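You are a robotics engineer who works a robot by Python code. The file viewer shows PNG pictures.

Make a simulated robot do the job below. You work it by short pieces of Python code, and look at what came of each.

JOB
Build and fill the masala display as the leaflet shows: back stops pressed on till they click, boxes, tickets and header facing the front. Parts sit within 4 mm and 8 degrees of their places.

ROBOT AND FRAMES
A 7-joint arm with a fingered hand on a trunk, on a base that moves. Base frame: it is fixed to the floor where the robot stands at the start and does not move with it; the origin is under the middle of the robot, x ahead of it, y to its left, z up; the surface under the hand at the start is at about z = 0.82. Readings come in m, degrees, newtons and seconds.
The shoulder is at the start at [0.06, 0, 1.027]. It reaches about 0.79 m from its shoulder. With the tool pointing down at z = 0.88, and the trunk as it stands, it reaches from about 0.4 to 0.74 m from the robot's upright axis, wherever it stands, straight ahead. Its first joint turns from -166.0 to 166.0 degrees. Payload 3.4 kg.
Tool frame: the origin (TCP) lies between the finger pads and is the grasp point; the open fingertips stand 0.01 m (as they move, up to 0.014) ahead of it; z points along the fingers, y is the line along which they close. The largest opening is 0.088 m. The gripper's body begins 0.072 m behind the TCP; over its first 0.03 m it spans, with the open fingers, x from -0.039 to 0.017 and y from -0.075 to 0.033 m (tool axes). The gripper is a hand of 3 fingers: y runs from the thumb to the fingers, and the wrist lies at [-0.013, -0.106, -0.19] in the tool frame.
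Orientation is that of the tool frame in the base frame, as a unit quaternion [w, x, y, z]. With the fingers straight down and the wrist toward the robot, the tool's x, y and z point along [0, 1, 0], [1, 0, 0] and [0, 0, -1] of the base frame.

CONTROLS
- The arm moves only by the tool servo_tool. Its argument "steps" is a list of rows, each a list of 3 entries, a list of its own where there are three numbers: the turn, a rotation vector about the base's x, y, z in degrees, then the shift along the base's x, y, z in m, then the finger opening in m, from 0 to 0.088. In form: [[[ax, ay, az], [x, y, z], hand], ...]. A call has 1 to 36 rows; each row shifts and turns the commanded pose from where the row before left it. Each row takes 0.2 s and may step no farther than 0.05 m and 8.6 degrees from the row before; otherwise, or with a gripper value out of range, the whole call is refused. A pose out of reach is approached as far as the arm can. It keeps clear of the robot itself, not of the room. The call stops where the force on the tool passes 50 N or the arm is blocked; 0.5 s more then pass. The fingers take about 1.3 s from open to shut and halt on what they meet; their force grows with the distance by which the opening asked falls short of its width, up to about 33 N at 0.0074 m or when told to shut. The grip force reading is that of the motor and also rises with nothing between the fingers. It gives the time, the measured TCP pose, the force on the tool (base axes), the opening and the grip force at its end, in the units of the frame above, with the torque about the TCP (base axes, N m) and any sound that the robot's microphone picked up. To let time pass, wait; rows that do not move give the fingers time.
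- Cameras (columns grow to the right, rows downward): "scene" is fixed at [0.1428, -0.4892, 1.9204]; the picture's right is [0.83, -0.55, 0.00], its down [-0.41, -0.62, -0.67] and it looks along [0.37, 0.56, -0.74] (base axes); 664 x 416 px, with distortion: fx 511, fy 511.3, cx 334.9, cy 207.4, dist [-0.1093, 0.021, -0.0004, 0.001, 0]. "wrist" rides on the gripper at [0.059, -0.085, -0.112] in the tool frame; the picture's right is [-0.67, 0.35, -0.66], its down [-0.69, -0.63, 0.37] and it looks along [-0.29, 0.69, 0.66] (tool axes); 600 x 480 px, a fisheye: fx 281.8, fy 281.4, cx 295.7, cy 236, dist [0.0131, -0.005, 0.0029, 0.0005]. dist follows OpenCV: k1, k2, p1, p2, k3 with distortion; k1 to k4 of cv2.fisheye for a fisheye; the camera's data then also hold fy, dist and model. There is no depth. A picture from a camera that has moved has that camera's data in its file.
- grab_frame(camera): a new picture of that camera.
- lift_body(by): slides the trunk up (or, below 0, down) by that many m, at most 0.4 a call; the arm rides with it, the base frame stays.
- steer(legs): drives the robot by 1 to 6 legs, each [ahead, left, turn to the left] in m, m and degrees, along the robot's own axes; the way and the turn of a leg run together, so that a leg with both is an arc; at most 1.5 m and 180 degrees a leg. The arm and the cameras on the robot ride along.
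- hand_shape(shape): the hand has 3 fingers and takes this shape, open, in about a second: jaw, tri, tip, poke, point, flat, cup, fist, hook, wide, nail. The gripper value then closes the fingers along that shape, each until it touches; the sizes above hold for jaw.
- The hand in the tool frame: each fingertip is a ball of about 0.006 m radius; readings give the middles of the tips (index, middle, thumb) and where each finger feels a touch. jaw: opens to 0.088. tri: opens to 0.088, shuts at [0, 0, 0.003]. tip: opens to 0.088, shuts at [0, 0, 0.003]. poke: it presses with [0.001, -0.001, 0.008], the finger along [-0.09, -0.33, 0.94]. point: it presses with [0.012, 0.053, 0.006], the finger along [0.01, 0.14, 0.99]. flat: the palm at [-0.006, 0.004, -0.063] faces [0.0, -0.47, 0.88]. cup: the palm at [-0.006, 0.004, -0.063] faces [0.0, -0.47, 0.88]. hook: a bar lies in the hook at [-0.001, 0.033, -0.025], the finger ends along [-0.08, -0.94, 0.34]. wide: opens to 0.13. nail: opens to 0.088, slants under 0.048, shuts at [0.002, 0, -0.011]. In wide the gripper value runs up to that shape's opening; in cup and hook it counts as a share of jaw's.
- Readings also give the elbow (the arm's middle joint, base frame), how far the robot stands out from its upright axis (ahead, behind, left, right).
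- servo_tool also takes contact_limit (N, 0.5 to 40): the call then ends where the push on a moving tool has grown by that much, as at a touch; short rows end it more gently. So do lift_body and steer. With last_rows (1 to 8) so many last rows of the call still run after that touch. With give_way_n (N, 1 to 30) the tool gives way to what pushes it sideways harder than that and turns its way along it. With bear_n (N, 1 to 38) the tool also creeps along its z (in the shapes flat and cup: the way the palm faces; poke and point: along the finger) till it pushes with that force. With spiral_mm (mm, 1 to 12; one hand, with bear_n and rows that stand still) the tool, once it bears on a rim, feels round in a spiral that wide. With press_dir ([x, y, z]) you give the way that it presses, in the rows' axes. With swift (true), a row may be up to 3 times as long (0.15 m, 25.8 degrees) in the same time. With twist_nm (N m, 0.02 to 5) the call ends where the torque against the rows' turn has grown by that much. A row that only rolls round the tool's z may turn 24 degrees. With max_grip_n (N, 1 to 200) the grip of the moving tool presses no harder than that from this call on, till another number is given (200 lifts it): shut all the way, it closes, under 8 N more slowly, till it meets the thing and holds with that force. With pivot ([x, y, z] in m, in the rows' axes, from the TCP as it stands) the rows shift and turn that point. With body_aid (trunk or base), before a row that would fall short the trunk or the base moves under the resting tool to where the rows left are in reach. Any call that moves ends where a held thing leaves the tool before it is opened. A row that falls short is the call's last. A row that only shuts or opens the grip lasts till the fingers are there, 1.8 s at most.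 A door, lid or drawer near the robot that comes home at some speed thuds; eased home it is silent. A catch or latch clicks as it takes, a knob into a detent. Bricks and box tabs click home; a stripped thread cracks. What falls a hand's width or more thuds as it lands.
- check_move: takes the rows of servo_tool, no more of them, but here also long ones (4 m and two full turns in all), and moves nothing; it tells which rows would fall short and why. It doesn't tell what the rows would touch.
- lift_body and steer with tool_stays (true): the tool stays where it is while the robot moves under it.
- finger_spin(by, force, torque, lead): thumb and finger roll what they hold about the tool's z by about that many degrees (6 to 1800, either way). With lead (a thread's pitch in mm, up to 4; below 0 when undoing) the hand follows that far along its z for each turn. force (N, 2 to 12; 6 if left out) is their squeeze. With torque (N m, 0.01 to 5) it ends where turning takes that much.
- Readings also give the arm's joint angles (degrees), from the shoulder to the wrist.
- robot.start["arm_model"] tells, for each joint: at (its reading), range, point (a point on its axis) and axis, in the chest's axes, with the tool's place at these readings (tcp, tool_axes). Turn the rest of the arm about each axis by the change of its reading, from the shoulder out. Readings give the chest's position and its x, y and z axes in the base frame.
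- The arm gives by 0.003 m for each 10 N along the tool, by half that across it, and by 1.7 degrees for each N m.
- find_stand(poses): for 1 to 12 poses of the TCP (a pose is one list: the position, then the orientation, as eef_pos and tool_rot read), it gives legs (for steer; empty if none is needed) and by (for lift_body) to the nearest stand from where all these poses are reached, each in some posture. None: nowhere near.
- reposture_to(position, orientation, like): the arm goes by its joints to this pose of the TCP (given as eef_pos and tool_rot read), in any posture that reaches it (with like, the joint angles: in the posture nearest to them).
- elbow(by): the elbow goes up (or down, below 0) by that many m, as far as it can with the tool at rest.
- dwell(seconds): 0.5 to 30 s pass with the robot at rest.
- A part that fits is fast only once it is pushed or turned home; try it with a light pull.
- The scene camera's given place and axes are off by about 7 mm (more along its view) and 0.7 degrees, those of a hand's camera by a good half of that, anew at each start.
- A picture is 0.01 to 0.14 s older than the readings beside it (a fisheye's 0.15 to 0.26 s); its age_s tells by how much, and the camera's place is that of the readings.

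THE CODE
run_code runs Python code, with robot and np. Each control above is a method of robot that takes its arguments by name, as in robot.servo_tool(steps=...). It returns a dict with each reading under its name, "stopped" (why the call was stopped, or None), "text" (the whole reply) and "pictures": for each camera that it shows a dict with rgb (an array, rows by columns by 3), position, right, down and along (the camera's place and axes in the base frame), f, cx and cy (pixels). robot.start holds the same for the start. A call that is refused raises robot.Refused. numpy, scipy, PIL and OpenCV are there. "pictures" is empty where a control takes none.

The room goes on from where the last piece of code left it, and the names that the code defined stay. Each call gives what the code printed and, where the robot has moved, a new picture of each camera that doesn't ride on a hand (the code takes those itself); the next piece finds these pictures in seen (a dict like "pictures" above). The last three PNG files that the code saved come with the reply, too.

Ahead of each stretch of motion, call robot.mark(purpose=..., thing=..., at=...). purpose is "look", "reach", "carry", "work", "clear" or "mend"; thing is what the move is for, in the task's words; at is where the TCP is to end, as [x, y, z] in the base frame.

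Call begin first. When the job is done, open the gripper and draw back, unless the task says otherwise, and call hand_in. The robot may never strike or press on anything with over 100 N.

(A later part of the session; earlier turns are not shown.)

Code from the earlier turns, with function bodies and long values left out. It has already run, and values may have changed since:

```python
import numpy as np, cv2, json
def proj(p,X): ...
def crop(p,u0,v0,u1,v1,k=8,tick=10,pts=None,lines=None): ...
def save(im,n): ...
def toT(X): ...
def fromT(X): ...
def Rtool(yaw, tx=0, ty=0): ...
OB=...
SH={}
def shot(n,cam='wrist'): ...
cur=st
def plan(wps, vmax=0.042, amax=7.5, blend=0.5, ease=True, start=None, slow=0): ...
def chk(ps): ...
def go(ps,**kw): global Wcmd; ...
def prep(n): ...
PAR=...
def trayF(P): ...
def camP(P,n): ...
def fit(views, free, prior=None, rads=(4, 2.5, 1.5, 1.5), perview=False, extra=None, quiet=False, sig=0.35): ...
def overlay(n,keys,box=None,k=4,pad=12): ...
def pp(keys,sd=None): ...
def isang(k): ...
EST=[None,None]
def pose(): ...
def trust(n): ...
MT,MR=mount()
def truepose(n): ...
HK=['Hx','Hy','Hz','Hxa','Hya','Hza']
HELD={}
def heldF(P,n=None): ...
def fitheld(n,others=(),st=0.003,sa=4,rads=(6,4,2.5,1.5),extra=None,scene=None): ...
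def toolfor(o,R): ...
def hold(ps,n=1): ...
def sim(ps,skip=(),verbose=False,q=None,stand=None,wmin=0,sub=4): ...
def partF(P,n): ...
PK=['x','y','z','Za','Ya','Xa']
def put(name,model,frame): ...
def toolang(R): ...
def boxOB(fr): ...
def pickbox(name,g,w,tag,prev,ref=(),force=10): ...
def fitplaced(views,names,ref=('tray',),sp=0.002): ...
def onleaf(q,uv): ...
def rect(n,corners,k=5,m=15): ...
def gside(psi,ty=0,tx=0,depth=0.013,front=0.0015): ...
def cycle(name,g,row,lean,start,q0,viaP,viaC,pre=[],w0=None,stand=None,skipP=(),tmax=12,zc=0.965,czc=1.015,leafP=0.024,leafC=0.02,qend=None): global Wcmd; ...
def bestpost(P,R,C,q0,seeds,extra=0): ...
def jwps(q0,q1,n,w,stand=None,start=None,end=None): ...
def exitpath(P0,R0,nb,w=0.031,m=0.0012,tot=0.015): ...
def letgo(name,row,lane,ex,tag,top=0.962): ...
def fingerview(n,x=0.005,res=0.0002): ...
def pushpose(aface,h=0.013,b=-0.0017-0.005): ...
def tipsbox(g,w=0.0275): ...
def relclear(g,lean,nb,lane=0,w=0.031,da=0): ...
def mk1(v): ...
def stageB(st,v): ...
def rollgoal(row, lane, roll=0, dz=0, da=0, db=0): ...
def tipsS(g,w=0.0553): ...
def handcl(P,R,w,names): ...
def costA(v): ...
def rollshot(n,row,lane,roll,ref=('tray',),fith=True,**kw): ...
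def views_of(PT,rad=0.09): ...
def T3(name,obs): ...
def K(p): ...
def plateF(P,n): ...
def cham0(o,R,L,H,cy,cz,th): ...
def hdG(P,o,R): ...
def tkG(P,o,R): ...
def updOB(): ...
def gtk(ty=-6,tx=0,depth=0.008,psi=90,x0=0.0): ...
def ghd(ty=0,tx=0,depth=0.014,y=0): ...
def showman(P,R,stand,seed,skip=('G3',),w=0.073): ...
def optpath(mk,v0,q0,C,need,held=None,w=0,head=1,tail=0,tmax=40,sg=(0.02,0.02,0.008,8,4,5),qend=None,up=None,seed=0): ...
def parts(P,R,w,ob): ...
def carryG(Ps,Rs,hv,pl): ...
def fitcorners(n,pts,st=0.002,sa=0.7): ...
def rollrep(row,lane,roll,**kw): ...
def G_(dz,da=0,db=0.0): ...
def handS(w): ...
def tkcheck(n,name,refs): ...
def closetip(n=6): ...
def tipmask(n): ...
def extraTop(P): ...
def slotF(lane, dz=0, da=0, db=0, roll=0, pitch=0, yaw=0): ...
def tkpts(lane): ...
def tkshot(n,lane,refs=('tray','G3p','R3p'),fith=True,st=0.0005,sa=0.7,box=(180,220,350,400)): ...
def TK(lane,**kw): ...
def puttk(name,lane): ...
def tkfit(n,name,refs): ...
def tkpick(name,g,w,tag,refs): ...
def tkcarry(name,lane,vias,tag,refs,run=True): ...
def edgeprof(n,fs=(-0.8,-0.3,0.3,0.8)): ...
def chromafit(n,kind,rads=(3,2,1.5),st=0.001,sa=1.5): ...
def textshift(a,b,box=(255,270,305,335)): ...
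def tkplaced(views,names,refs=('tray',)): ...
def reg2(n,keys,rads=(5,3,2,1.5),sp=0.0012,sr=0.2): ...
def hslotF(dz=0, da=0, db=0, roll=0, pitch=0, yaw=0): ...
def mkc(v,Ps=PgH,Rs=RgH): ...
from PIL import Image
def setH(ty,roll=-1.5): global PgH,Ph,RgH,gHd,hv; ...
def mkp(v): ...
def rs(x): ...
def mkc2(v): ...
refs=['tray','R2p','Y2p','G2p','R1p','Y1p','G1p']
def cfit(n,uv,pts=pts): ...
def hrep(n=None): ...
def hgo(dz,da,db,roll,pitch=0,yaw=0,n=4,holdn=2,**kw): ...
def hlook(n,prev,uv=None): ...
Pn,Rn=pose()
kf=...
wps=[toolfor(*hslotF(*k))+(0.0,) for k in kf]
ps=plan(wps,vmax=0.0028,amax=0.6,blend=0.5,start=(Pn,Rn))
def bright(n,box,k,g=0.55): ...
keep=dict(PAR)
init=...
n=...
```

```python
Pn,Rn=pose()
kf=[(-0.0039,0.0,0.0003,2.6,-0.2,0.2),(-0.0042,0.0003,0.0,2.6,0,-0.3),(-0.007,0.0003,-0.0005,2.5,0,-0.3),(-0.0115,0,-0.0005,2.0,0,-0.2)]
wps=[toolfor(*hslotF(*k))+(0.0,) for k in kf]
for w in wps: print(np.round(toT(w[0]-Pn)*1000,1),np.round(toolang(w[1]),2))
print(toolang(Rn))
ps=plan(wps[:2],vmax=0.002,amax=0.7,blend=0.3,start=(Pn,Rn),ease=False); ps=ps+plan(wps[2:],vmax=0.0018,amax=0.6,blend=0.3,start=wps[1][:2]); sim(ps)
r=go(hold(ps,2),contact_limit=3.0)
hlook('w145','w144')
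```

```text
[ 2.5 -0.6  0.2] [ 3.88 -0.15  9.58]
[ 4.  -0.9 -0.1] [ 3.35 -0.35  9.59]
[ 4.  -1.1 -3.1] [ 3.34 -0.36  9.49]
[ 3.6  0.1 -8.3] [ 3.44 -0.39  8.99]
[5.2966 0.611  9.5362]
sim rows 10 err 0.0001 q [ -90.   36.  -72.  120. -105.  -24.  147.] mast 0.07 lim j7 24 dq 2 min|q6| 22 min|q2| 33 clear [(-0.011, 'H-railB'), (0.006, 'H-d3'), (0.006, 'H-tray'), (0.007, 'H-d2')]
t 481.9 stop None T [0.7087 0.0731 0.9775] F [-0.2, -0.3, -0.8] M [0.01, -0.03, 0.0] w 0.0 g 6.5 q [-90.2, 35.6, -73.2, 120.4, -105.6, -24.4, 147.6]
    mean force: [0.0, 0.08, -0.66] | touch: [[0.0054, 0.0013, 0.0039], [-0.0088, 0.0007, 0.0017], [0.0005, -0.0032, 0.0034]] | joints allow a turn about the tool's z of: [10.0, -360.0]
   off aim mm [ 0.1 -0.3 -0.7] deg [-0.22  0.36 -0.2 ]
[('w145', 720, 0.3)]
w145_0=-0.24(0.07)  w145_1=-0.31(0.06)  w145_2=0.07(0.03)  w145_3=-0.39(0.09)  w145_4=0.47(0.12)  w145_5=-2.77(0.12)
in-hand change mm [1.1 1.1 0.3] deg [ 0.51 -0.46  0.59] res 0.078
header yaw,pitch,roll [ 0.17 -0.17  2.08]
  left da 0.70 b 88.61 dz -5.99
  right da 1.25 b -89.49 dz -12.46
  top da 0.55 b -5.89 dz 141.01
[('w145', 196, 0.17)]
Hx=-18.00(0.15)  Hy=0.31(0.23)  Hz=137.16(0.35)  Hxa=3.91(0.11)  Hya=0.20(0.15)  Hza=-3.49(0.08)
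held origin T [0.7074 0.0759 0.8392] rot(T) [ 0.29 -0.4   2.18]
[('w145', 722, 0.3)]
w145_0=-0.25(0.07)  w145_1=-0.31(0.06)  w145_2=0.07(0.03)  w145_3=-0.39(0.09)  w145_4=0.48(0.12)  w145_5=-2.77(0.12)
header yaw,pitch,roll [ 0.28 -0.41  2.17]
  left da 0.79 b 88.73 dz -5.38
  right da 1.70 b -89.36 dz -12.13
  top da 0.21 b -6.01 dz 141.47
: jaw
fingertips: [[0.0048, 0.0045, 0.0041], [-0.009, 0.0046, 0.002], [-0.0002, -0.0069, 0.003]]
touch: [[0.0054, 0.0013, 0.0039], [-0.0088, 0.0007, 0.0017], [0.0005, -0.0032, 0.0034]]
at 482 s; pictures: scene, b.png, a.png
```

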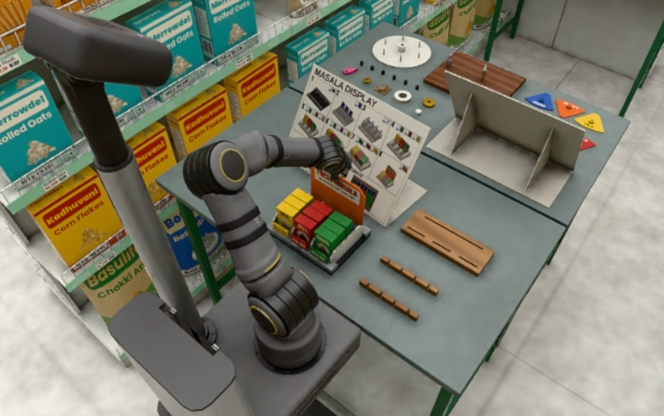

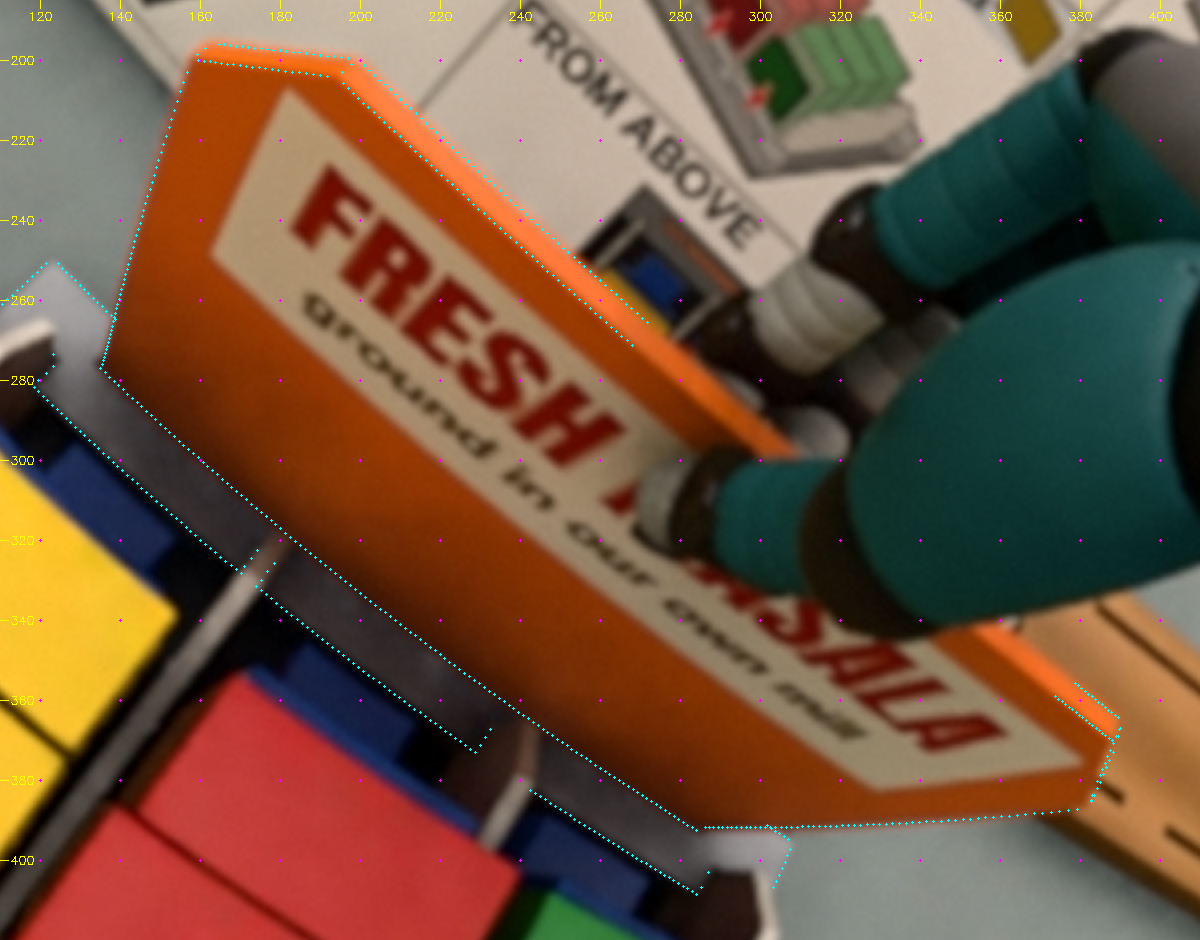

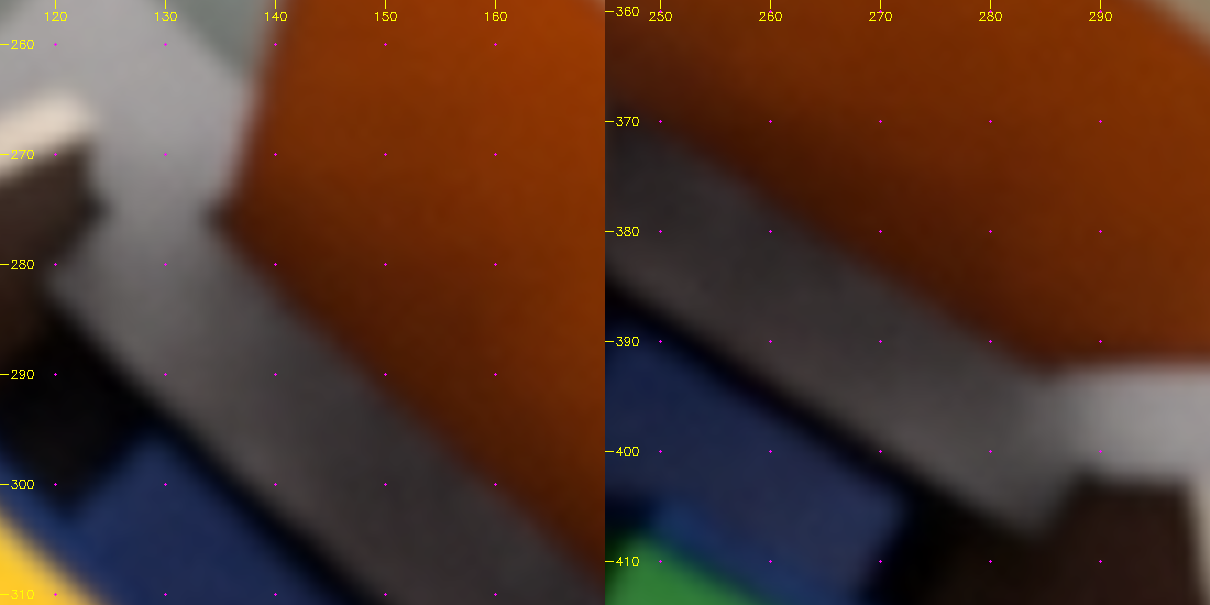

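```python
Pn,Rn=pose()
kf=[(-0.0125,0.0008,-0.0002,1.0,-0.2,0.2),(-0.0135,0.0006,0,0.01,-0.1,0.2)]
wps=[toolfor(*hslotF(*k))+(0.0,) for k in kf]
for w in wps: print(np.round(toT(w[0]-Pn)*1000,1),np.round(toolang(w[1]),2))
ps=plan(wps,vmax=0.0022,amax=0.7,blend=0.3,start=(Pn,Rn),ease=False)
ps+=[(ps[-1][0]-[0,0,0.0011*i],ps[-1][1],0.0) for i in range(1,8)]; sim(ps)
r=go(hold(ps,2),contact_limit=2.5)
hlook('w146','w145')
```

```text
[-0.3  2.9 -2.2] [ 3.06 -0.96  7.41]
[-0.2  5.5 -4.7] [ 3.04 -1.11  6.42]
sim rows 11 err 0.0001 q [ -90.   40.  -71.  119. -106.  -24.  151.] mast 0.067 lim j7 19 dq 2 min|q6| 24 min|q2| 38 clear [(-0.011, 'H-railB'), (-0.004, 'H-tray'), (0.007, 'H-d2'), (0.007, 'H-d3')]
t 484.4 stop stopped in row 10: the force on the tool changed by as much as was asked; the commanded pose now lies on the row's line, as far along as the tool got T [0.7081 0.0771 0.9711] F [0.2, 0.3, -0.9] M [-0.01, 0.02, -0.04] w 0.0 g 6.7 q [-91.1, 39.2, -73.1, 119.2, -107.2, -24.9, 151.1]
    touch: [[0.0054, 0.0011, 0.0042], [-0.0088, 0.0005, 0.002], [0.0009, -0.0029, 0.0026]] | joints allow a turn about the tool's z of: [10.0, -360.0] | stopped in row 10: the force on the tool changed by as much as was asked; the commanded pose now lies on the row's line, as far along as the tool got
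   off aim mm [-0.5 -1.8  6.1] deg [ 0.11 -0.07 -0.05]
[('w146', 732, 0.31)]
w146_0=-0.14(0.07)  w146_1=-0.16(0.06)  w146_2=0.05(0.03)  w146_3=-0.77(0.08)  w146_4=0.34(0.10)  w146_5=-2.56(0.12)
in-hand change mm [ 0.4  0.6 -0.2] deg [ 0.18 -0.17  0.03] res 0.071
header yaw,pitch,roll [ 0.35 -0.44  0.06]
  left da 0.73 b 89.81 dz -15.78
  right da 1.82 b -88.41 dz -15.97
  top da 0.12 b 0.53 dz 134.45
[('w146', 204, 0.16)]
Hx=-17.62(0.17)  Hy=0.61(0.24)  Hz=137.15(0.34)  Hxa=4.11(0.12)  Hya=0.20(0.16)  Hza=-3.46(0.08)
held origin T [0.7071 0.0769 0.8319] rot(T) [ 0.36 -0.28  0.07]
[('w146', 733, 0.32)]
w146_0=-0.14(0.07)  w146_1=-0.16(0.06)  w146_2=0.05(0.03)  w146_3=-0.78(0.08)  w146_4=0.34(0.10)  w146_5=-2.55(0.12)
header yaw,pitch,roll [ 0.34 -0.28  0.07]
  left da 0.48 b 89.78 dz -15.91
  right da 1.55 b -88.43 dz -16.13
  top da 0.28 b 0.48 dz 134.31
: jaw
fingertips: [[0.0048, 0.0045, 0.0041], [-0.009, 0.0046, 0.002], [-0.0002, -0.0069, 0.003]]
touch: [[0.0054, 0.0011, 0.0042], [-0.0088, 0.0005, 0.002], [0.0009, -0.0029, 0.0026]]
at 484 s; pictures: scene, b.png, a.png
```

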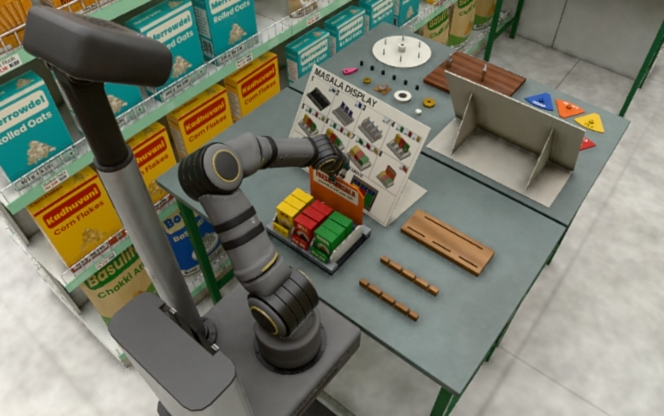

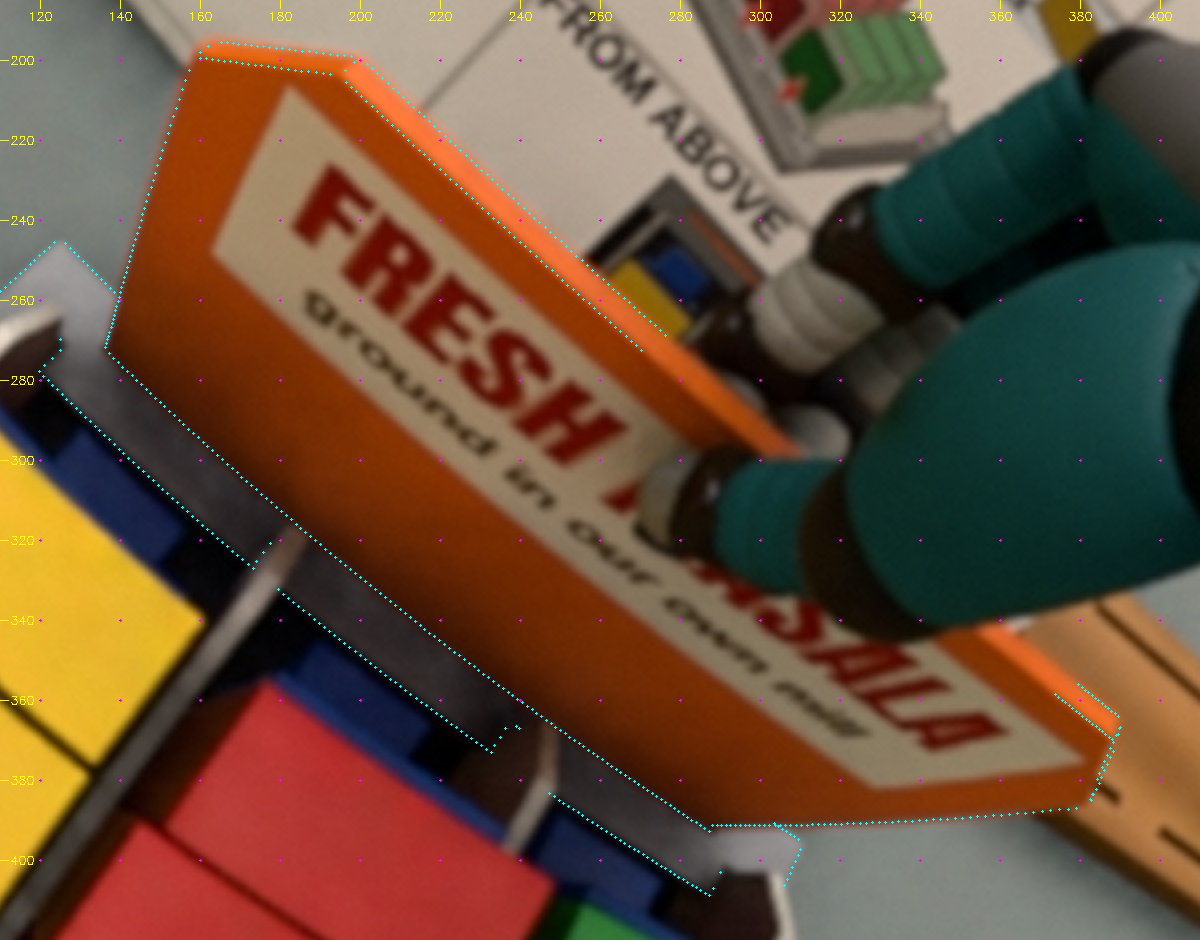

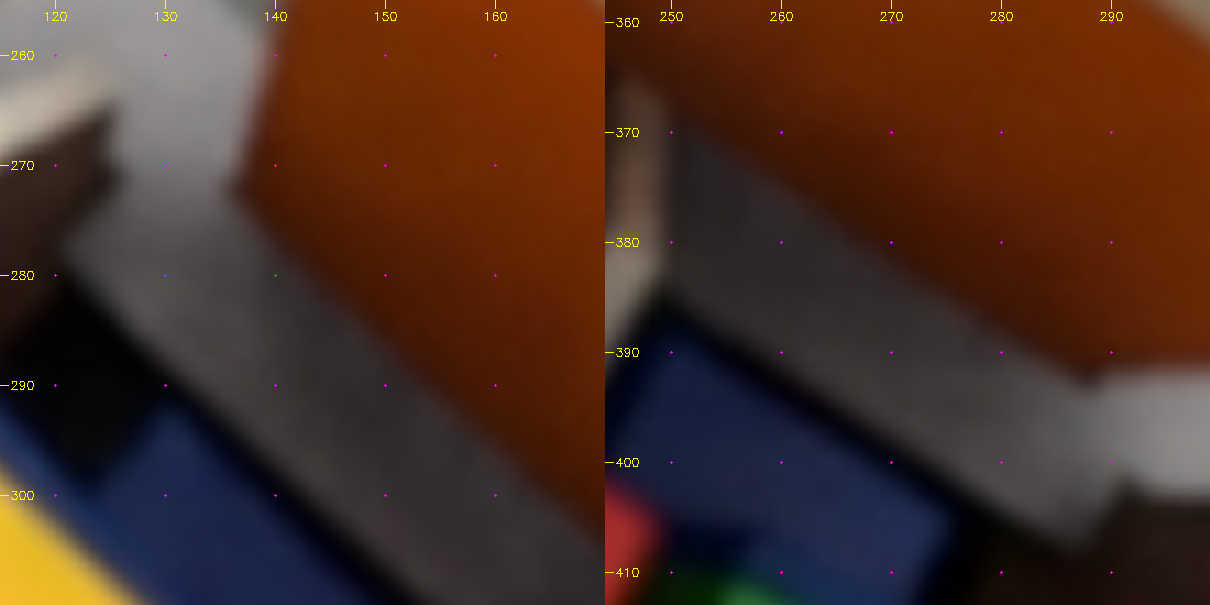

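```python
fr=heldF(PAR,'w146'); put('HDp',hdG,fr); G=hdG(PAR,*fr); OB['HDp2']=G[1][:3]
Pn,Rn=pose(); q0=np.array(cur['joint angles'])
to,tR=trayF(PAR)
tg=[to+tR@np.array(x) for x in [(-0.079,0.09,0.04),(-0.079,0,0.04),(-0.079,-0.09,0.04),(-0.044,0.066,0.095),(-0.044,-0.066,0.095),(0.076,0.089,0.14),(0.076,-0.089,0.14)]]
def campos(P,R):
    q=dict(SH['w146']); Rc=R@MR
    return P+R@MT,Rc
def viewpx(P,R):
    # pixels of the targets as seen from tool pose P,R
    Pv,Rv=truepose('w146'); X=Pv+((np.array(tg)-P)@R)@Rv.T
    return proj(camP(PAR,'w146'),X)
def mkr(e):
    w=0.04
    pre=[(Pn,Rn,0.012),(Pn,Rn,0.026),(Pn+[0,0,0.002],Rn,0.036)]
    Re=Rtool(*e[3:])
    return pre+plan([(Pn+[0,0,0.045],Rn,w),(Pn+fromT([-0.02,-0.005,0.06]),Rn,0.05),(fromT(e[:3]),Re,0.07)],vmax=0.034,amax=6,blend=0.5,start=pre[-1][:2])
for e in [(0.55,0.0,1.03,35,0,0),(0.54,-0.02,1.04,45,0,0),(0.53,0.02,1.04,30,0,0),(0.56,-0.04,1.05,55,0,0),(0.55,-0.03,1.06,50,-10,0),(0.55,0.0,1.06,30,-10,10)]:
    Wcmd=0.036; ps=mkr(e); print(e); sim(ps[3:]); print(np.round(viewpx(ps[-1][0],ps[-1][1])).astype(int).tolist())
Wcmd=0.0
```

```text
(0.55, 0.0, 1.03, 35, 0, 0)
sim rows 9 err 0.0194 q [-145.   38. -135.  146. -119.  -47.  116.] mast -0.028 lim j4 1 dq 11 min|q6| 26 min|q2| 31 clear [(0.015, 'HDp2'), (0.026, 'HDp'), (0.069, 'R2p'), (0.104, 'G2p')]
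[[145, 186], [162, 261], [189, 344], [195, 178], [234, 303], [295, 145], [352, 283]]
(0.54, -0.02, 1.04, 45, 0, 0)
sim rows 11 err 0.0186 q [-144.   36. -143.  146. -121.  -55.  101.] mast -0.018 lim j4 1 dq 10 min|q6| 26 min|q2| 29 clear [(0.014, 'HDp2'), (0.026, 'HDp'), (0.068, 'R2p'), (0.107, 'G1p')]
[[173, 179], [178, 246], [189, 326], [218, 175], [237, 290], [313, 160], [351, 291]]
(0.53, 0.02, 1.04, 30, 0, 0)
sim rows 9 err 0.0224 q [-149.   48. -133.  146. -121.  -50.  132.] mast -0.048 lim j4 1 dq 12 min|q6| 26 min|q2| 35 clear [(0.014, 'HDp2'), (0.025, 'HDp'), (0.068, 'R2p'), (0.107, 'R1p')]
[[152, 204], [177, 277], [210, 353], [202, 196], [251, 314], [294, 153], [356, 284]]
(0.56, -0.04, 1.05, 55, 0, 0)
sim rows 13 err 0.0002 q [-138.   31. -146.  145. -119.  -60.   84.] mast 0.002 lim j3 1 dq 10 min|q6| 26 min|q2| 25 clear [(0.014, 'HDp2'), (0.025, 'HDp'), (0.068, 'R2p'), (0.108, 'G2p')]
[[181, 173], [174, 233], [170, 309], [222, 173], [220, 279], [316, 171], [337, 299]]
(0.55, -0.03, 1.06, 50, -10, 0)
sim rows 12 err 0.0002 q [-140.   35. -141.  140. -129.  -61.  104.] mast -0.016 lim j3 6 dq 8 min|q6| 26 min|q2| 29 clear [(0.014, 'HDp2'), (0.026, 'HDp'), (0.068, 'R2p'), (0.111, 'G2p')]
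[[195, 158], [192, 222], [192, 296], [235, 159], [237, 269], [333, 150], [352, 284]]
(0.55, 0.0, 1.06, 30, -10, 10)
sim rows 9 err 0.0001 q [-139.   37. -136.  140. -125.  -59.  127.] mast -0.024 lim j4 7 dq 10 min|q6| 26 min|q2| 31 clear [(0.014, 'HDp2'), (0.025, 'HDp'), (0.068, 'R2p'), (0.114, 'G2p')]
[[167, 205], [191, 269], [221, 339], [205, 193], [252, 301], [297, 141], [365, 270]]
at 484 s; pictures: none, as the robot has not moved
```

```python
def mkr(e):
    w=0.04
    pre=[(Pn,Rn,0.012),(Pn,Rn,0.026),(Pn+[0,0,0.002],Rn,0.036)]
    Re=Rtool(*e[3:])
    return pre+plan([(Pn+[0,0,0.05],Rn,w),(fromT(e[:3]),Re,0.07)],vmax=0.03,amax=5.5,blend=0.6,start=pre[-1][:2])
for e in [(0.68,0.03,1.09,10,0,8),(0.67,0.0,1.09,20,-5,10),(0.66,-0.03,1.09,30,-5,15),(0.65,-0.02,1.09,25,0,25),(0.65,0.0,1.09,20,0,30),(0.64,-0.05,1.08,35,0,25),(0.64,-0.08,1.08,45,0,15),(0.66,0.0,1.08,20,0,25)]:
    Wcmd=0.036; ps=mkr(e); print(e); sim(ps[3:]); print(np.round(viewpx(ps[-1][0],ps[-1][1])).astype(int).tolist(), handcl(ps[-1][0],ps[-1][1],0.07,['HDp','HDp2','leaf']))
Wcmd=0.0
```

```text
(0.68, 0.03, 1.09, 10, 0, 8)
sim rows 7 err 0.0002 q [-115.   32. -110.  122. -123.  -42.  150.] mast 0.022 lim j7 14 dq 8 min|q6| 26 min|q2| 32 clear [(0.013, 'HDp2'), (0.022, 'HDp'), (0.065, 'R2p'), (0.145, 'G2p')]
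[[35, 334], [87, 398], [148, 454], [60, 322], [156, 425], [137, 218], [262, 350]] {'HDp': 117.9, 'HDp2': 98.4, 'leaf': 162.9}
(0.67, 0.0, 1.09, 20, -5, 10)
sim rows 7 err 0.0002 q [-110.   23. -110.  119. -127.  -50.  137.] mast 0.05 lim j7 14 dq 8 min|q6| 26 min|q2| 23 clear [(0.013, 'HDp2'), (0.024, 'HDp'), (0.067, 'R2p'), (0.13, 'G2p')]
[[56, 274], [88, 340], [132, 406], [79, 263], [142, 374], [166, 182], [259, 322]] {'HDp': 113.5, 'HDp2': 93.9, 'leaf': 168.4}
(0.66, -0.03, 1.09, 30, -5, 15)
sim rows 9 err 0.0002 q [-105.   13. -111.  118. -128.  -57.  124.] mast 0.055 lim j7 14 dq 7 min|q6| 26 min|q2| 13 clear [(0.013, 'HDp2'), (0.023, 'HDp'), (0.066, 'R2p'), (0.118, 'G2p')]
[[85, 245], [103, 307], [131, 375], [107, 232], [145, 339], [196, 171], [265, 304]] {'HDp': 113.1, 'HDp2': 95.9, 'leaf': 176.4}
(0.65, -0.02, 1.09, 25, 0, 25)
sim rows 9 err 0.0002 q [-113.   14. -122.  126. -116.  -57.  121.] mast 0.053 lim j7 14 dq 10 min|q6| 26 min|q2| 14 clear [(0.013, 'HDp2'), (0.023, 'HDp'), (0.066, 'R2p'), (0.117, 'G2p')]
[[99, 301], [127, 358], [168, 421], [119, 283], [176, 381], [194, 209], [287, 323]] {'HDp': 115.9, 'HDp2': 97.6, 'leaf': 185.1}
(0.65, 0.0, 1.09, 20, 0, 30)
sim rows 9 err 0.0002 q [-116.   16. -122.  128. -111.  -55.  125.] mast 0.053 lim j7 14 dq 10 min|q6| 26 min|q2| 16 clear [(0.013, 'HDp2'), (0.023, 'HDp'), (0.066, 'R2p'), (0.117, 'G2p')]
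[[112, 336], [150, 391], [199, 448], [131, 318], [204, 410], [198, 232], [309, 338]] {'HDp': 115.2, 'HDp2': 95.8, 'leaf': 185.0}
(0.64, -0.05, 1.08, 35, 0, 25)
sim rows 10 err 0.0002 q [-104.    6. -117.  123. -124.  -62.  113.] mast 0.055 lim j7 15 dq 9 min|q6| 26 min|q2| 6 clear [(0.013, 'HDp2'), (0.024, 'HDp'), (0.067, 'R2p'), (0.112, 'G2p')]
[[116, 259], [132, 315], [157, 380], [138, 242], [172, 338], [220, 185], [289, 298]] {'HDp': 110.0, 'HDp2': 96.9, 'leaf': 189.1}
(0.64, -0.08, 1.08, 45, 0, 15)
sim rows 11 err 0.0002 q [-105.    5. -119.  120. -130.  -64.  102.] mast 0.055 lim j7 15 dq 9 min|q6| 26 min|q2| 5 clear [(0.013, 'HDp2'), (0.024, 'HDp'), (0.067, 'R2p'), (0.11, 'G2p')]
[[119, 200], [120, 254], [126, 321], [144, 187], [152, 281], [234, 155], [272, 271]] {'HDp': 118.5, 'HDp2': 110.2, 'leaf': 192.5}
(0.66, 0.0, 1.08, 20, 0, 25)
sim rows 8 err 0.0002 q [-114.   15. -118.  127. -113.  -50.  126.] mast 0.053 lim j7 14 dq 10 min|q6| 26 min|q2| 15 clear [(0.013, 'HDp2'), (0.024, 'HDp'), (0.066, 'R2p'), (0.118, 'G2p')]
[[89, 324], [127, 383], [177, 446], [109, 306], [182, 407], [183, 219], [295, 337]] {'HDp': 105.0, 'HDp2': 85.4, 'leaf': 172.2}
at 484 s; pictures: none, as the robot has not moved
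```

```python
e=(0.655,-0.03,1.09,28,-2,20)
Wcmd=0.024
ps=plan([(Pn+[0,0,0.05],Rn,0.045),(fromT(e[:3]),Rtool(*e[3:]),0.088)],vmax=0.026,amax=5.5,blend=0.6,start=(Pn,Rn)); Wcmd=0.0
ps=[(Pn,Rn,0.024)]+ps
sim(ps[1:],verbose=True); chk(ps)
robot.mark(purpose='clear',thing='header',at=[float(x) for x in ps[-1][0]])
r=go(hold(ps,2)); print(cur['text'])
EST[0]=None
shot('w147'); shot('s147','scene')
Image.fromarray(SH['w147']['rgb']).resize((1200,960),Image.LANCZOS).save('wr.png')
save(crop(SH['s147'],240,130,420,300,7,20),'sc.png')
```

```text
[0.709 0.079 0.984] [ -93.   40.  -76.  118. -110.  -27.  155.] 0.0 [(0.009, 'HDp2'), (0.018, 'HDp')]
[0.708 0.078 1.008] [ -96.   40.  -82.  117. -114.  -31.  158.] 0.0002 [(0.026, 'HDp2'), (0.042, 'HDp')]
[0.703 0.067 1.027] [ -99.   35.  -86.  118. -116.  -33.  154.] 0.0 [(0.041, 'HDp2'), (0.058, 'HDp')]
[0.693 0.049 1.04 ] [-101.   28.  -90.  121. -118.  -34.  146.] 0.0 [(0.05, 'HDp2'), (0.068, 'HDp')]
[0.684 0.029 1.052] [-104.   21.  -97.  123. -119.  -37.  139.] 0.0 [(0.059, 'HDp2'), (0.079, 'HDp')]
[0.674 0.009 1.065] [-108.   17. -106.  124. -120.  -43.  133.] 0.0 [(0.07, 'HDp2'), (0.09, 'HDp')]
[ 0.665 -0.01   1.077] [-109.   15. -113.  123. -121.  -50.  126.] 0.0001 [(0.082, 'HDp2'), (0.102, 'HDp')]
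[ 0.658 -0.024  1.086] [-109.   14. -116.  122. -122.  -55.  123.] 0.0001 [(0.092, 'HDp2'), (0.11, 'HDp')]
[ 0.655 -0.03   1.09 ] [-109.   13. -117.  122. -122.  -57.  121.] 0.0 [(0.096, 'HDp2'), (0.114, 'HDp')]
sim rows 9 err 0.0002 q [-109.   13. -117.  122. -122.  -57.  121.] mast 0.054 lim j7 14 dq 8 min|q6| 25 min|q2| 13 clear [(0.009, 'HDp2'), (0.018, 'HDp'), (0.064, 'R2p'), (0.115, 'G2p')]
check: every row is in reach
fingertips at the last pose, as now bent (base frame): [[0.632, 0.177, 1.088], [0.642, 0.168, 1.085], [0.628, 0.165, 1.087]]
t 488.4 stop None T [ 0.6548 -0.0321  1.0898] F [-0.1, 0.3, -0.3] M [0.02, 0.0, -0.01] w 0.0877 g 0.2 q [-108.4, 13.1, -117.4, 121.7, -122.6, -58.2, 121.1]
    mean force: [0.08, 0.06, 0.09] | joints allow a turn about the tool's z of: [50.0, -130.0]
   off aim mm [-0.2 -2.1 -0.2] deg [-0.    0.26  0.03]
time_s: 488.4
eef_pos: [0.6334, 0.169, 1.0898]
tool_rot: [-0.169, 0.368, 0.913, 0.048]
contact_force: [-0.1, 0.3, -0.3]
mean force: [0.08, 0.06, 0.09]
moment: [0.02, 0.0, -0.01]
width: 0.0877
grasp_force: 0.2
shape: jaw
fingertips: [[0.0051, 0.0486, 0.0019], [-0.008, 0.0504, 0.0035], [0.0, -0.05, 0.0005]]
joint angles: [-108.4, 13.1, -117.4, 121.7, -122.6, -58.2, 121.1]
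elbow: [0.3265, 0.0224, 1.3693]
joints allow a turn about the tool's z of: [50.0, -130.0]
trunk travel left (down, up): [-0.585, 0.005]
robot x, y, heading: [0.2709, -0.0497, 17.9]
stands out: [0.481, 0.264, 0.275, 0.264]
chest position: [0.2702, -0.049, 1.1122]
chest axes: [[0.9532, 0.3024, 0.0005], [-0.3024, 0.9532, -0.0006], [-0.0007, 0.0005, 1.0]]
at 488 s; pictures: scene, wr.png, sc.png
```

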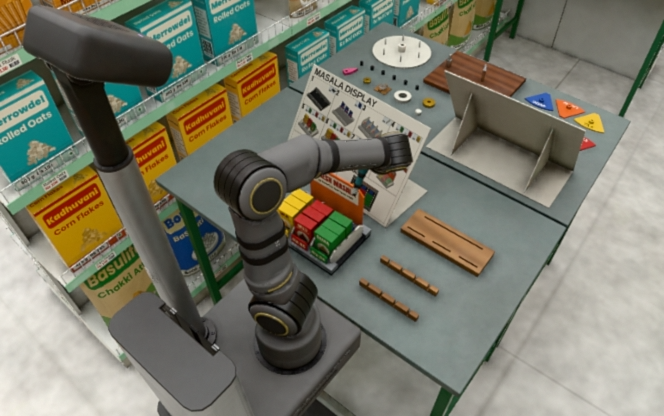

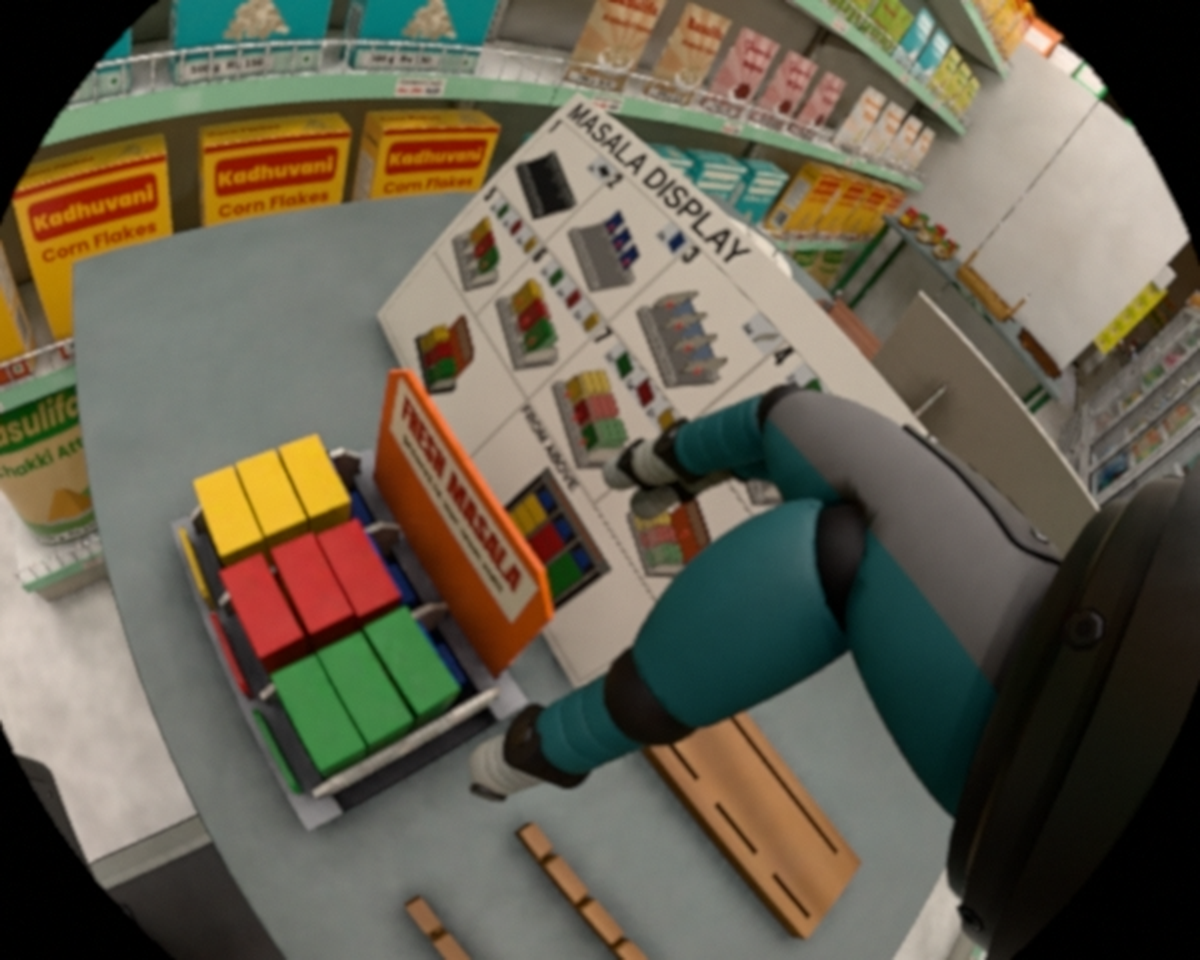

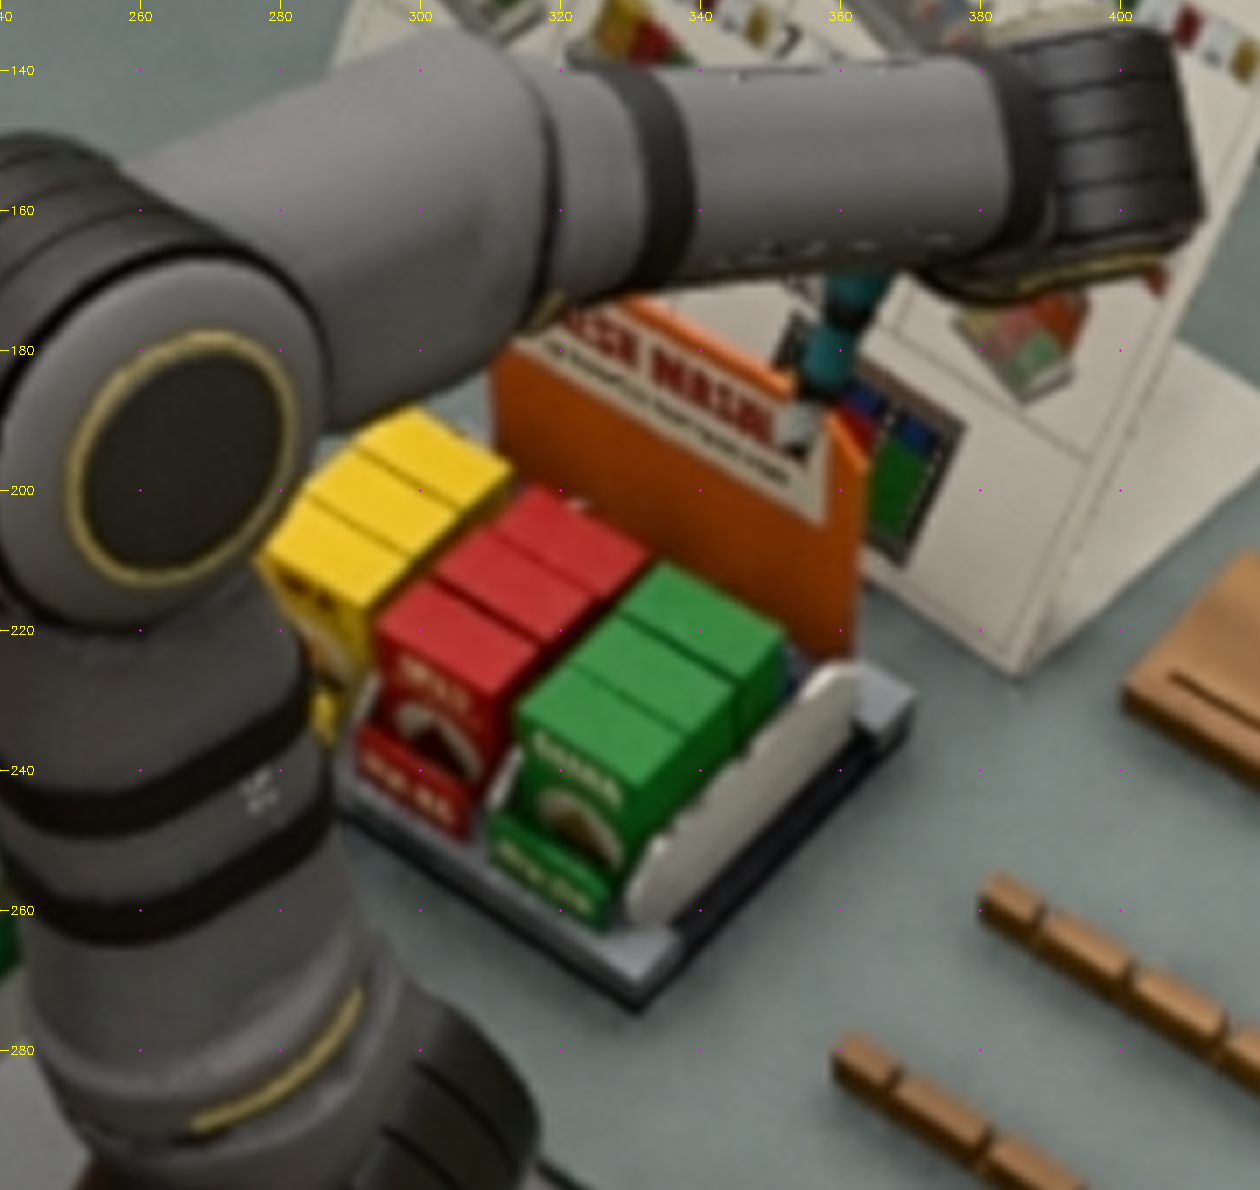

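```python
n='w147'
boxes=['Y2p','Y1p','Y3p','R2p','R1p','R3p','G2p','G1p','G3p']
reg2(n,['tray']+boxes+['d1','d2','d3','d4'])
ks=[b+k for b in boxes for k in ('x','y','Za')]; pri={k:(PAR[k],np.radians(3) if k.endswith('a') else 0.002) for k in ks}
old={k:PAR[k] for k in ks}
sd=fit({n:boxes+['tray']},ks,pri,rads=(3,2,1.5))
nomA={'2':15.2,'1':-14.4,'3':-44.0}; nomB={'Y':65.8,'R':0,'G':-65.8}
for b in boxes: print(b,'a %.1f b %.1f yaw %.1f | off %.1f %.1f | before %.1f %.1f'%(PAR[b+'x']*1e3,PAR[b+'y']*1e3,np.degrees(PAR[b+'Za']),PAR[b+'x']*1e3-nomA[b[1]],PAR[b+'y']*1e3-nomB[b[0]],old[b+'x']*1e3,old[b+'y']*1e3))
print(PK)
ks=['HDp'+k for k in PK]; pri={k:(PAR[k],np.radians(2) if k.endswith('a') else 0.0007) for k in ks}
sd=fit({n:['HDp','tray']},ks,pri,rads=(5,3,2,1.5)); pp(ks,sd)
for t in ('TGp','TRp','TYp'): pp([t+k for k in PK])
for t in ('d1','d2','d3','d4','p1','p2','p3'):
    try: pp([t+k for k in PK])
    except Exception as ex: print(t,ex)
save(overlay(n,['tray','HDp','TGp','TRp','TYp','d1','d2','d3','d4']+boxes,(70,170,300,425),5),'a.png')
save(crop(SH[n],70,170,300,425,5,20),'b.png')
```

```text
[('w147', 770, 0.39)]
w147_0=0.07(0.09)  w147_1=0.12(0.08)  w147_2=-0.07(0.06)  w147_3=0.36(0.34)  w147_4=1.16(0.32)  w147_5=-0.14(0.32)
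[('w147', 633, 0.24)]
Y2p a 17.7 b 66.9 yaw 1.0 | off 2.5 1.1 | before 17.2 67.0
Y1p a -13.0 b 66.2 yaw 0.6 | off 1.4 0.4 | before -13.1 66.3
Y3p a -42.4 b 65.0 yaw 0.7 | off 1.6 -0.8 | before -42.1 66.7
R2p a 16.8 b -1.6 yaw 0.6 | off 1.6 -1.6 | before 16.1 -1.5
R1p a -13.4 b 1.2 yaw 0.3 | off 1.0 1.2 | before -12.8 1.5
R3p a -44.8 b 1.1 yaw 2.5 | off -0.8 1.1 | before -44.4 0.4
G2p a 17.2 b -63.9 yaw 1.2 | off 2.0 1.9 | before 16.7 -64.0
G1p a -14.0 b -65.2 yaw 0.8 | off 0.4 0.6 | before -14.3 -65.6
G3p a -43.4 b -65.5 yaw -0.1 | off 0.6 0.3 | before -42.7 -65.3
['x', 'y', 'z', 'Za', 'Ya', 'Xa']
[('w147', 368, 0.34)]
HDpx=77.31(0.67)  HDpy=0.24(0.54)  HDpz=10.88(0.68)  HDpZa=1.90(0.19)  HDpYa=-0.13(0.29)  HDpXa=-0.64(0.35)
TGpx=-75.94  TGpy=-66.44  TGpz=13.08  TGpZa=0.00  TGpYa=-1.51  TGpXa=0.00
TRpx=-75.94  TRpy=-0.30  TRpz=13.81  TRpZa=0.00  TRpYa=-1.22  TRpXa=0.00
TYpx=-75.94  TYpy=65.70  TYpz=13.58  TYpZa=0.00  TYpYa=-0.89  TYpXa=0.00
d1x=0.16  d1y=-98.00  d1z=12.57  d1Za=-90.06  d1Ya=2.59  d1Xa=0.28
d2x=-0.00  d2y=-32.90  d2z=11.40  d2Za=-90.00  d2Ya=0.00  d2Xa=0.00
d3x=0.00  d3y=32.90  d3z=11.40  d3Za=-90.00  d3Ya=0.00  d3Xa=0.00
d4x=0.00  d4y=98.69  d4z=11.40  d4Za=-90.00  d4Ya=0.00  d4Xa=0.00
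p1x=34.20  p1y=-65.51  p1z=11.40  p1Za=-1.46  p1Ya=-0.27  p1Xa=0.43
p2x=34.10  p2y=-0.00  p2z=11.40  p2Za=0.00  p2Ya=0.00  p2Xa=0.00
p3x=33.97  p3y=66.22  p3z=11.46  p3Za=-2.45  p3Ya=0.08  p3Xa=0.10
at 488 s; pictures: a.png, b.png
```

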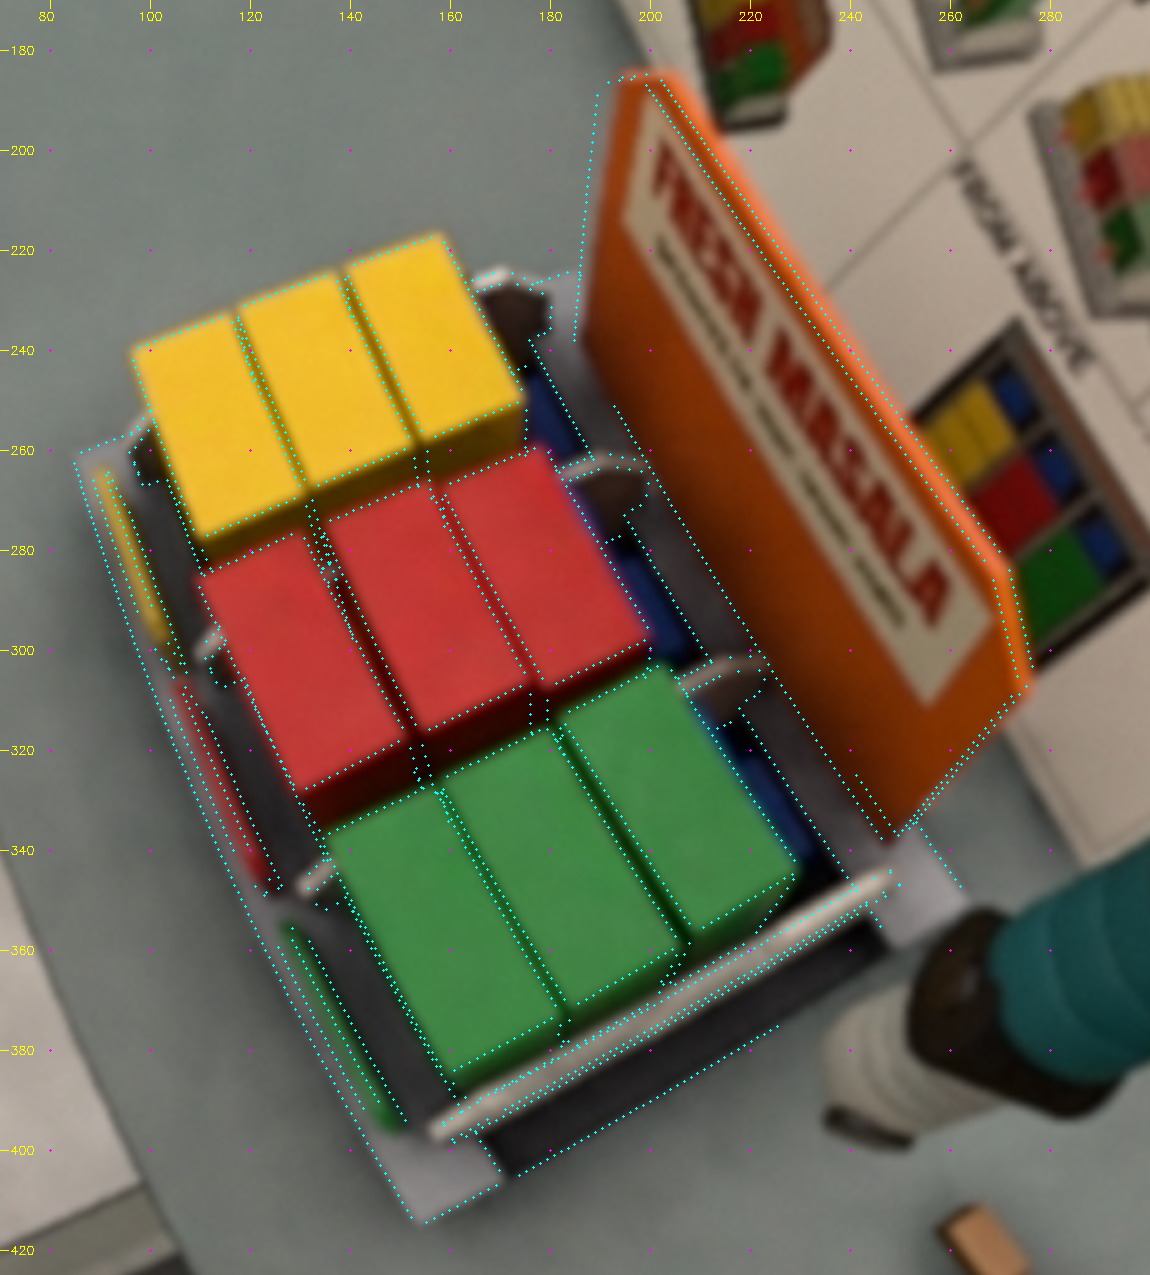

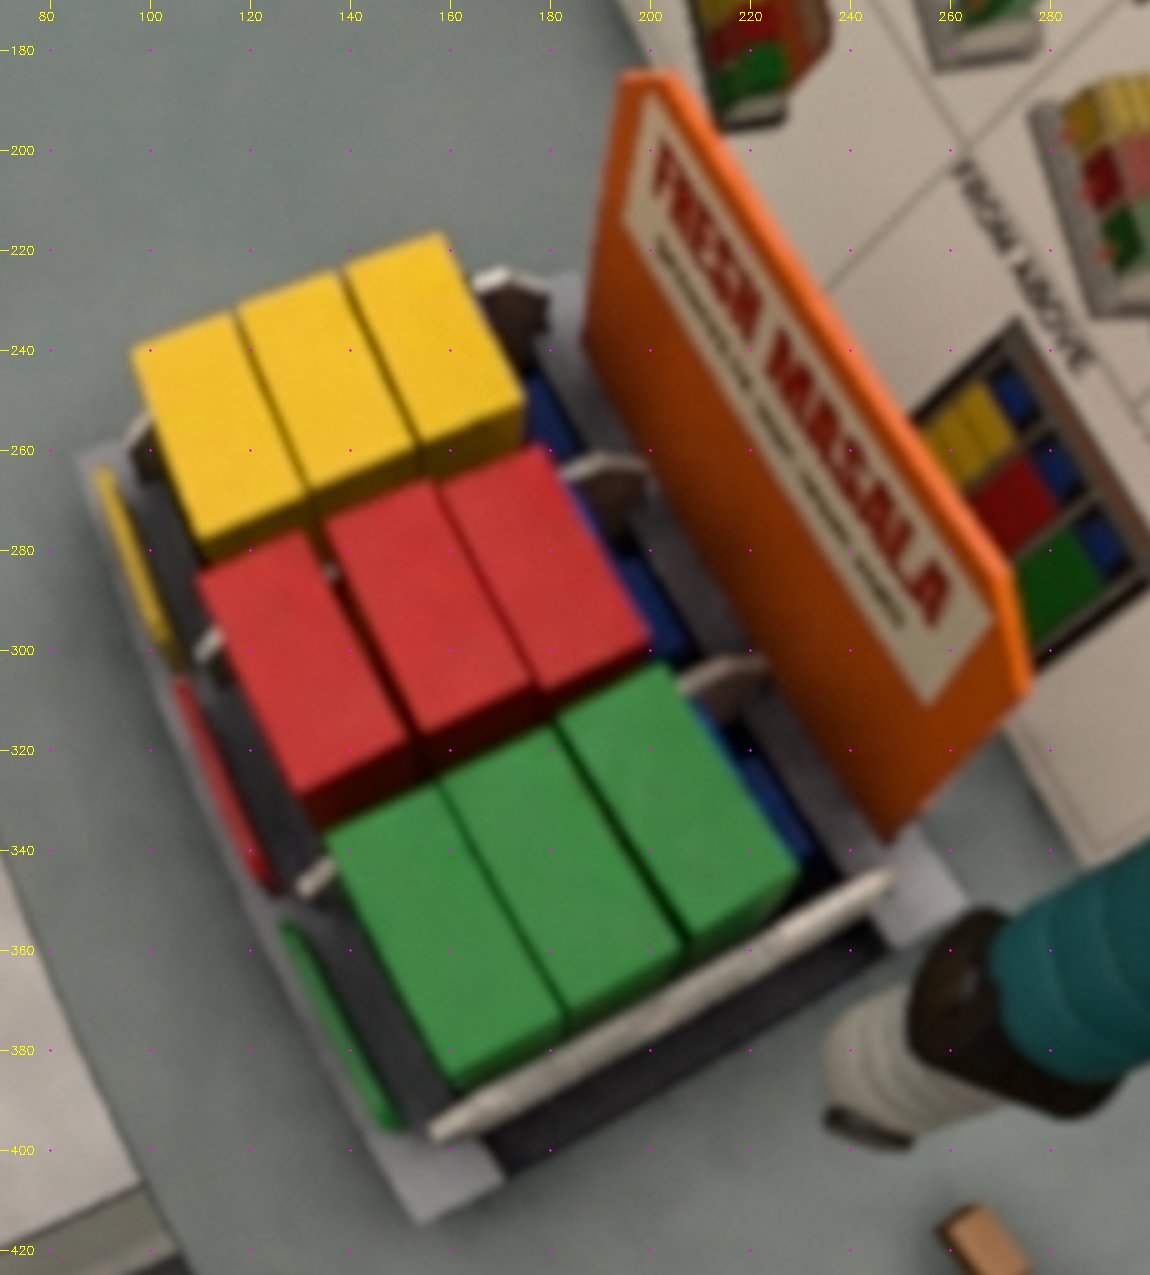

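```python
PAR.update(HDpx=0.0757,HDpy=0.0005,HDpz=0.0112,HDpZa=0,HDpYa=np.radians(2),HDpXa=0)
ks=['HDp'+k for k in PK]; pri={k:(PAR[k],np.radians(2 if k=='HDpYa' else 0.3) if k.endswith('a') else 0.001) for k in ks}
p=prep(n); L=p['lin']
sd=fit({n:['HDp']},ks,pri,rads=(2,1.5,1.5)); pp(ks,sd)
o,R=partF(PAR,'HDp'); to,tR=trayF(PAR)
for z in (0,0.016,0.075,0.15): x=(o+R@np.array([0,0,z])-to)@tR; print(z,'da %.2f b %.2f z %.2f'%((x[0]-PAR['hdu'])*1e3,x[1]*1e3,x[2]*1e3))
save(overlay(n,['tray','HDp'],(170,170,300,360),6),'a.png')
```

```text
[('w147', 154, 0.18)]
HDpx=76.02(0.64)  HDpy=-0.24(0.54)  HDpz=10.45(0.76)  HDpZa=-0.02(0.13)  HDpYa=1.23(0.29)  HDpXa=-0.04(0.22)
0 da -0.01 b -0.24 z 10.45
0.016 da 0.33 b -0.23 z 26.44
0.075 da 1.60 b -0.19 z 85.43
0.15 da 3.21 b -0.13 z 160.41
at 488 s; pictures: a.png
```

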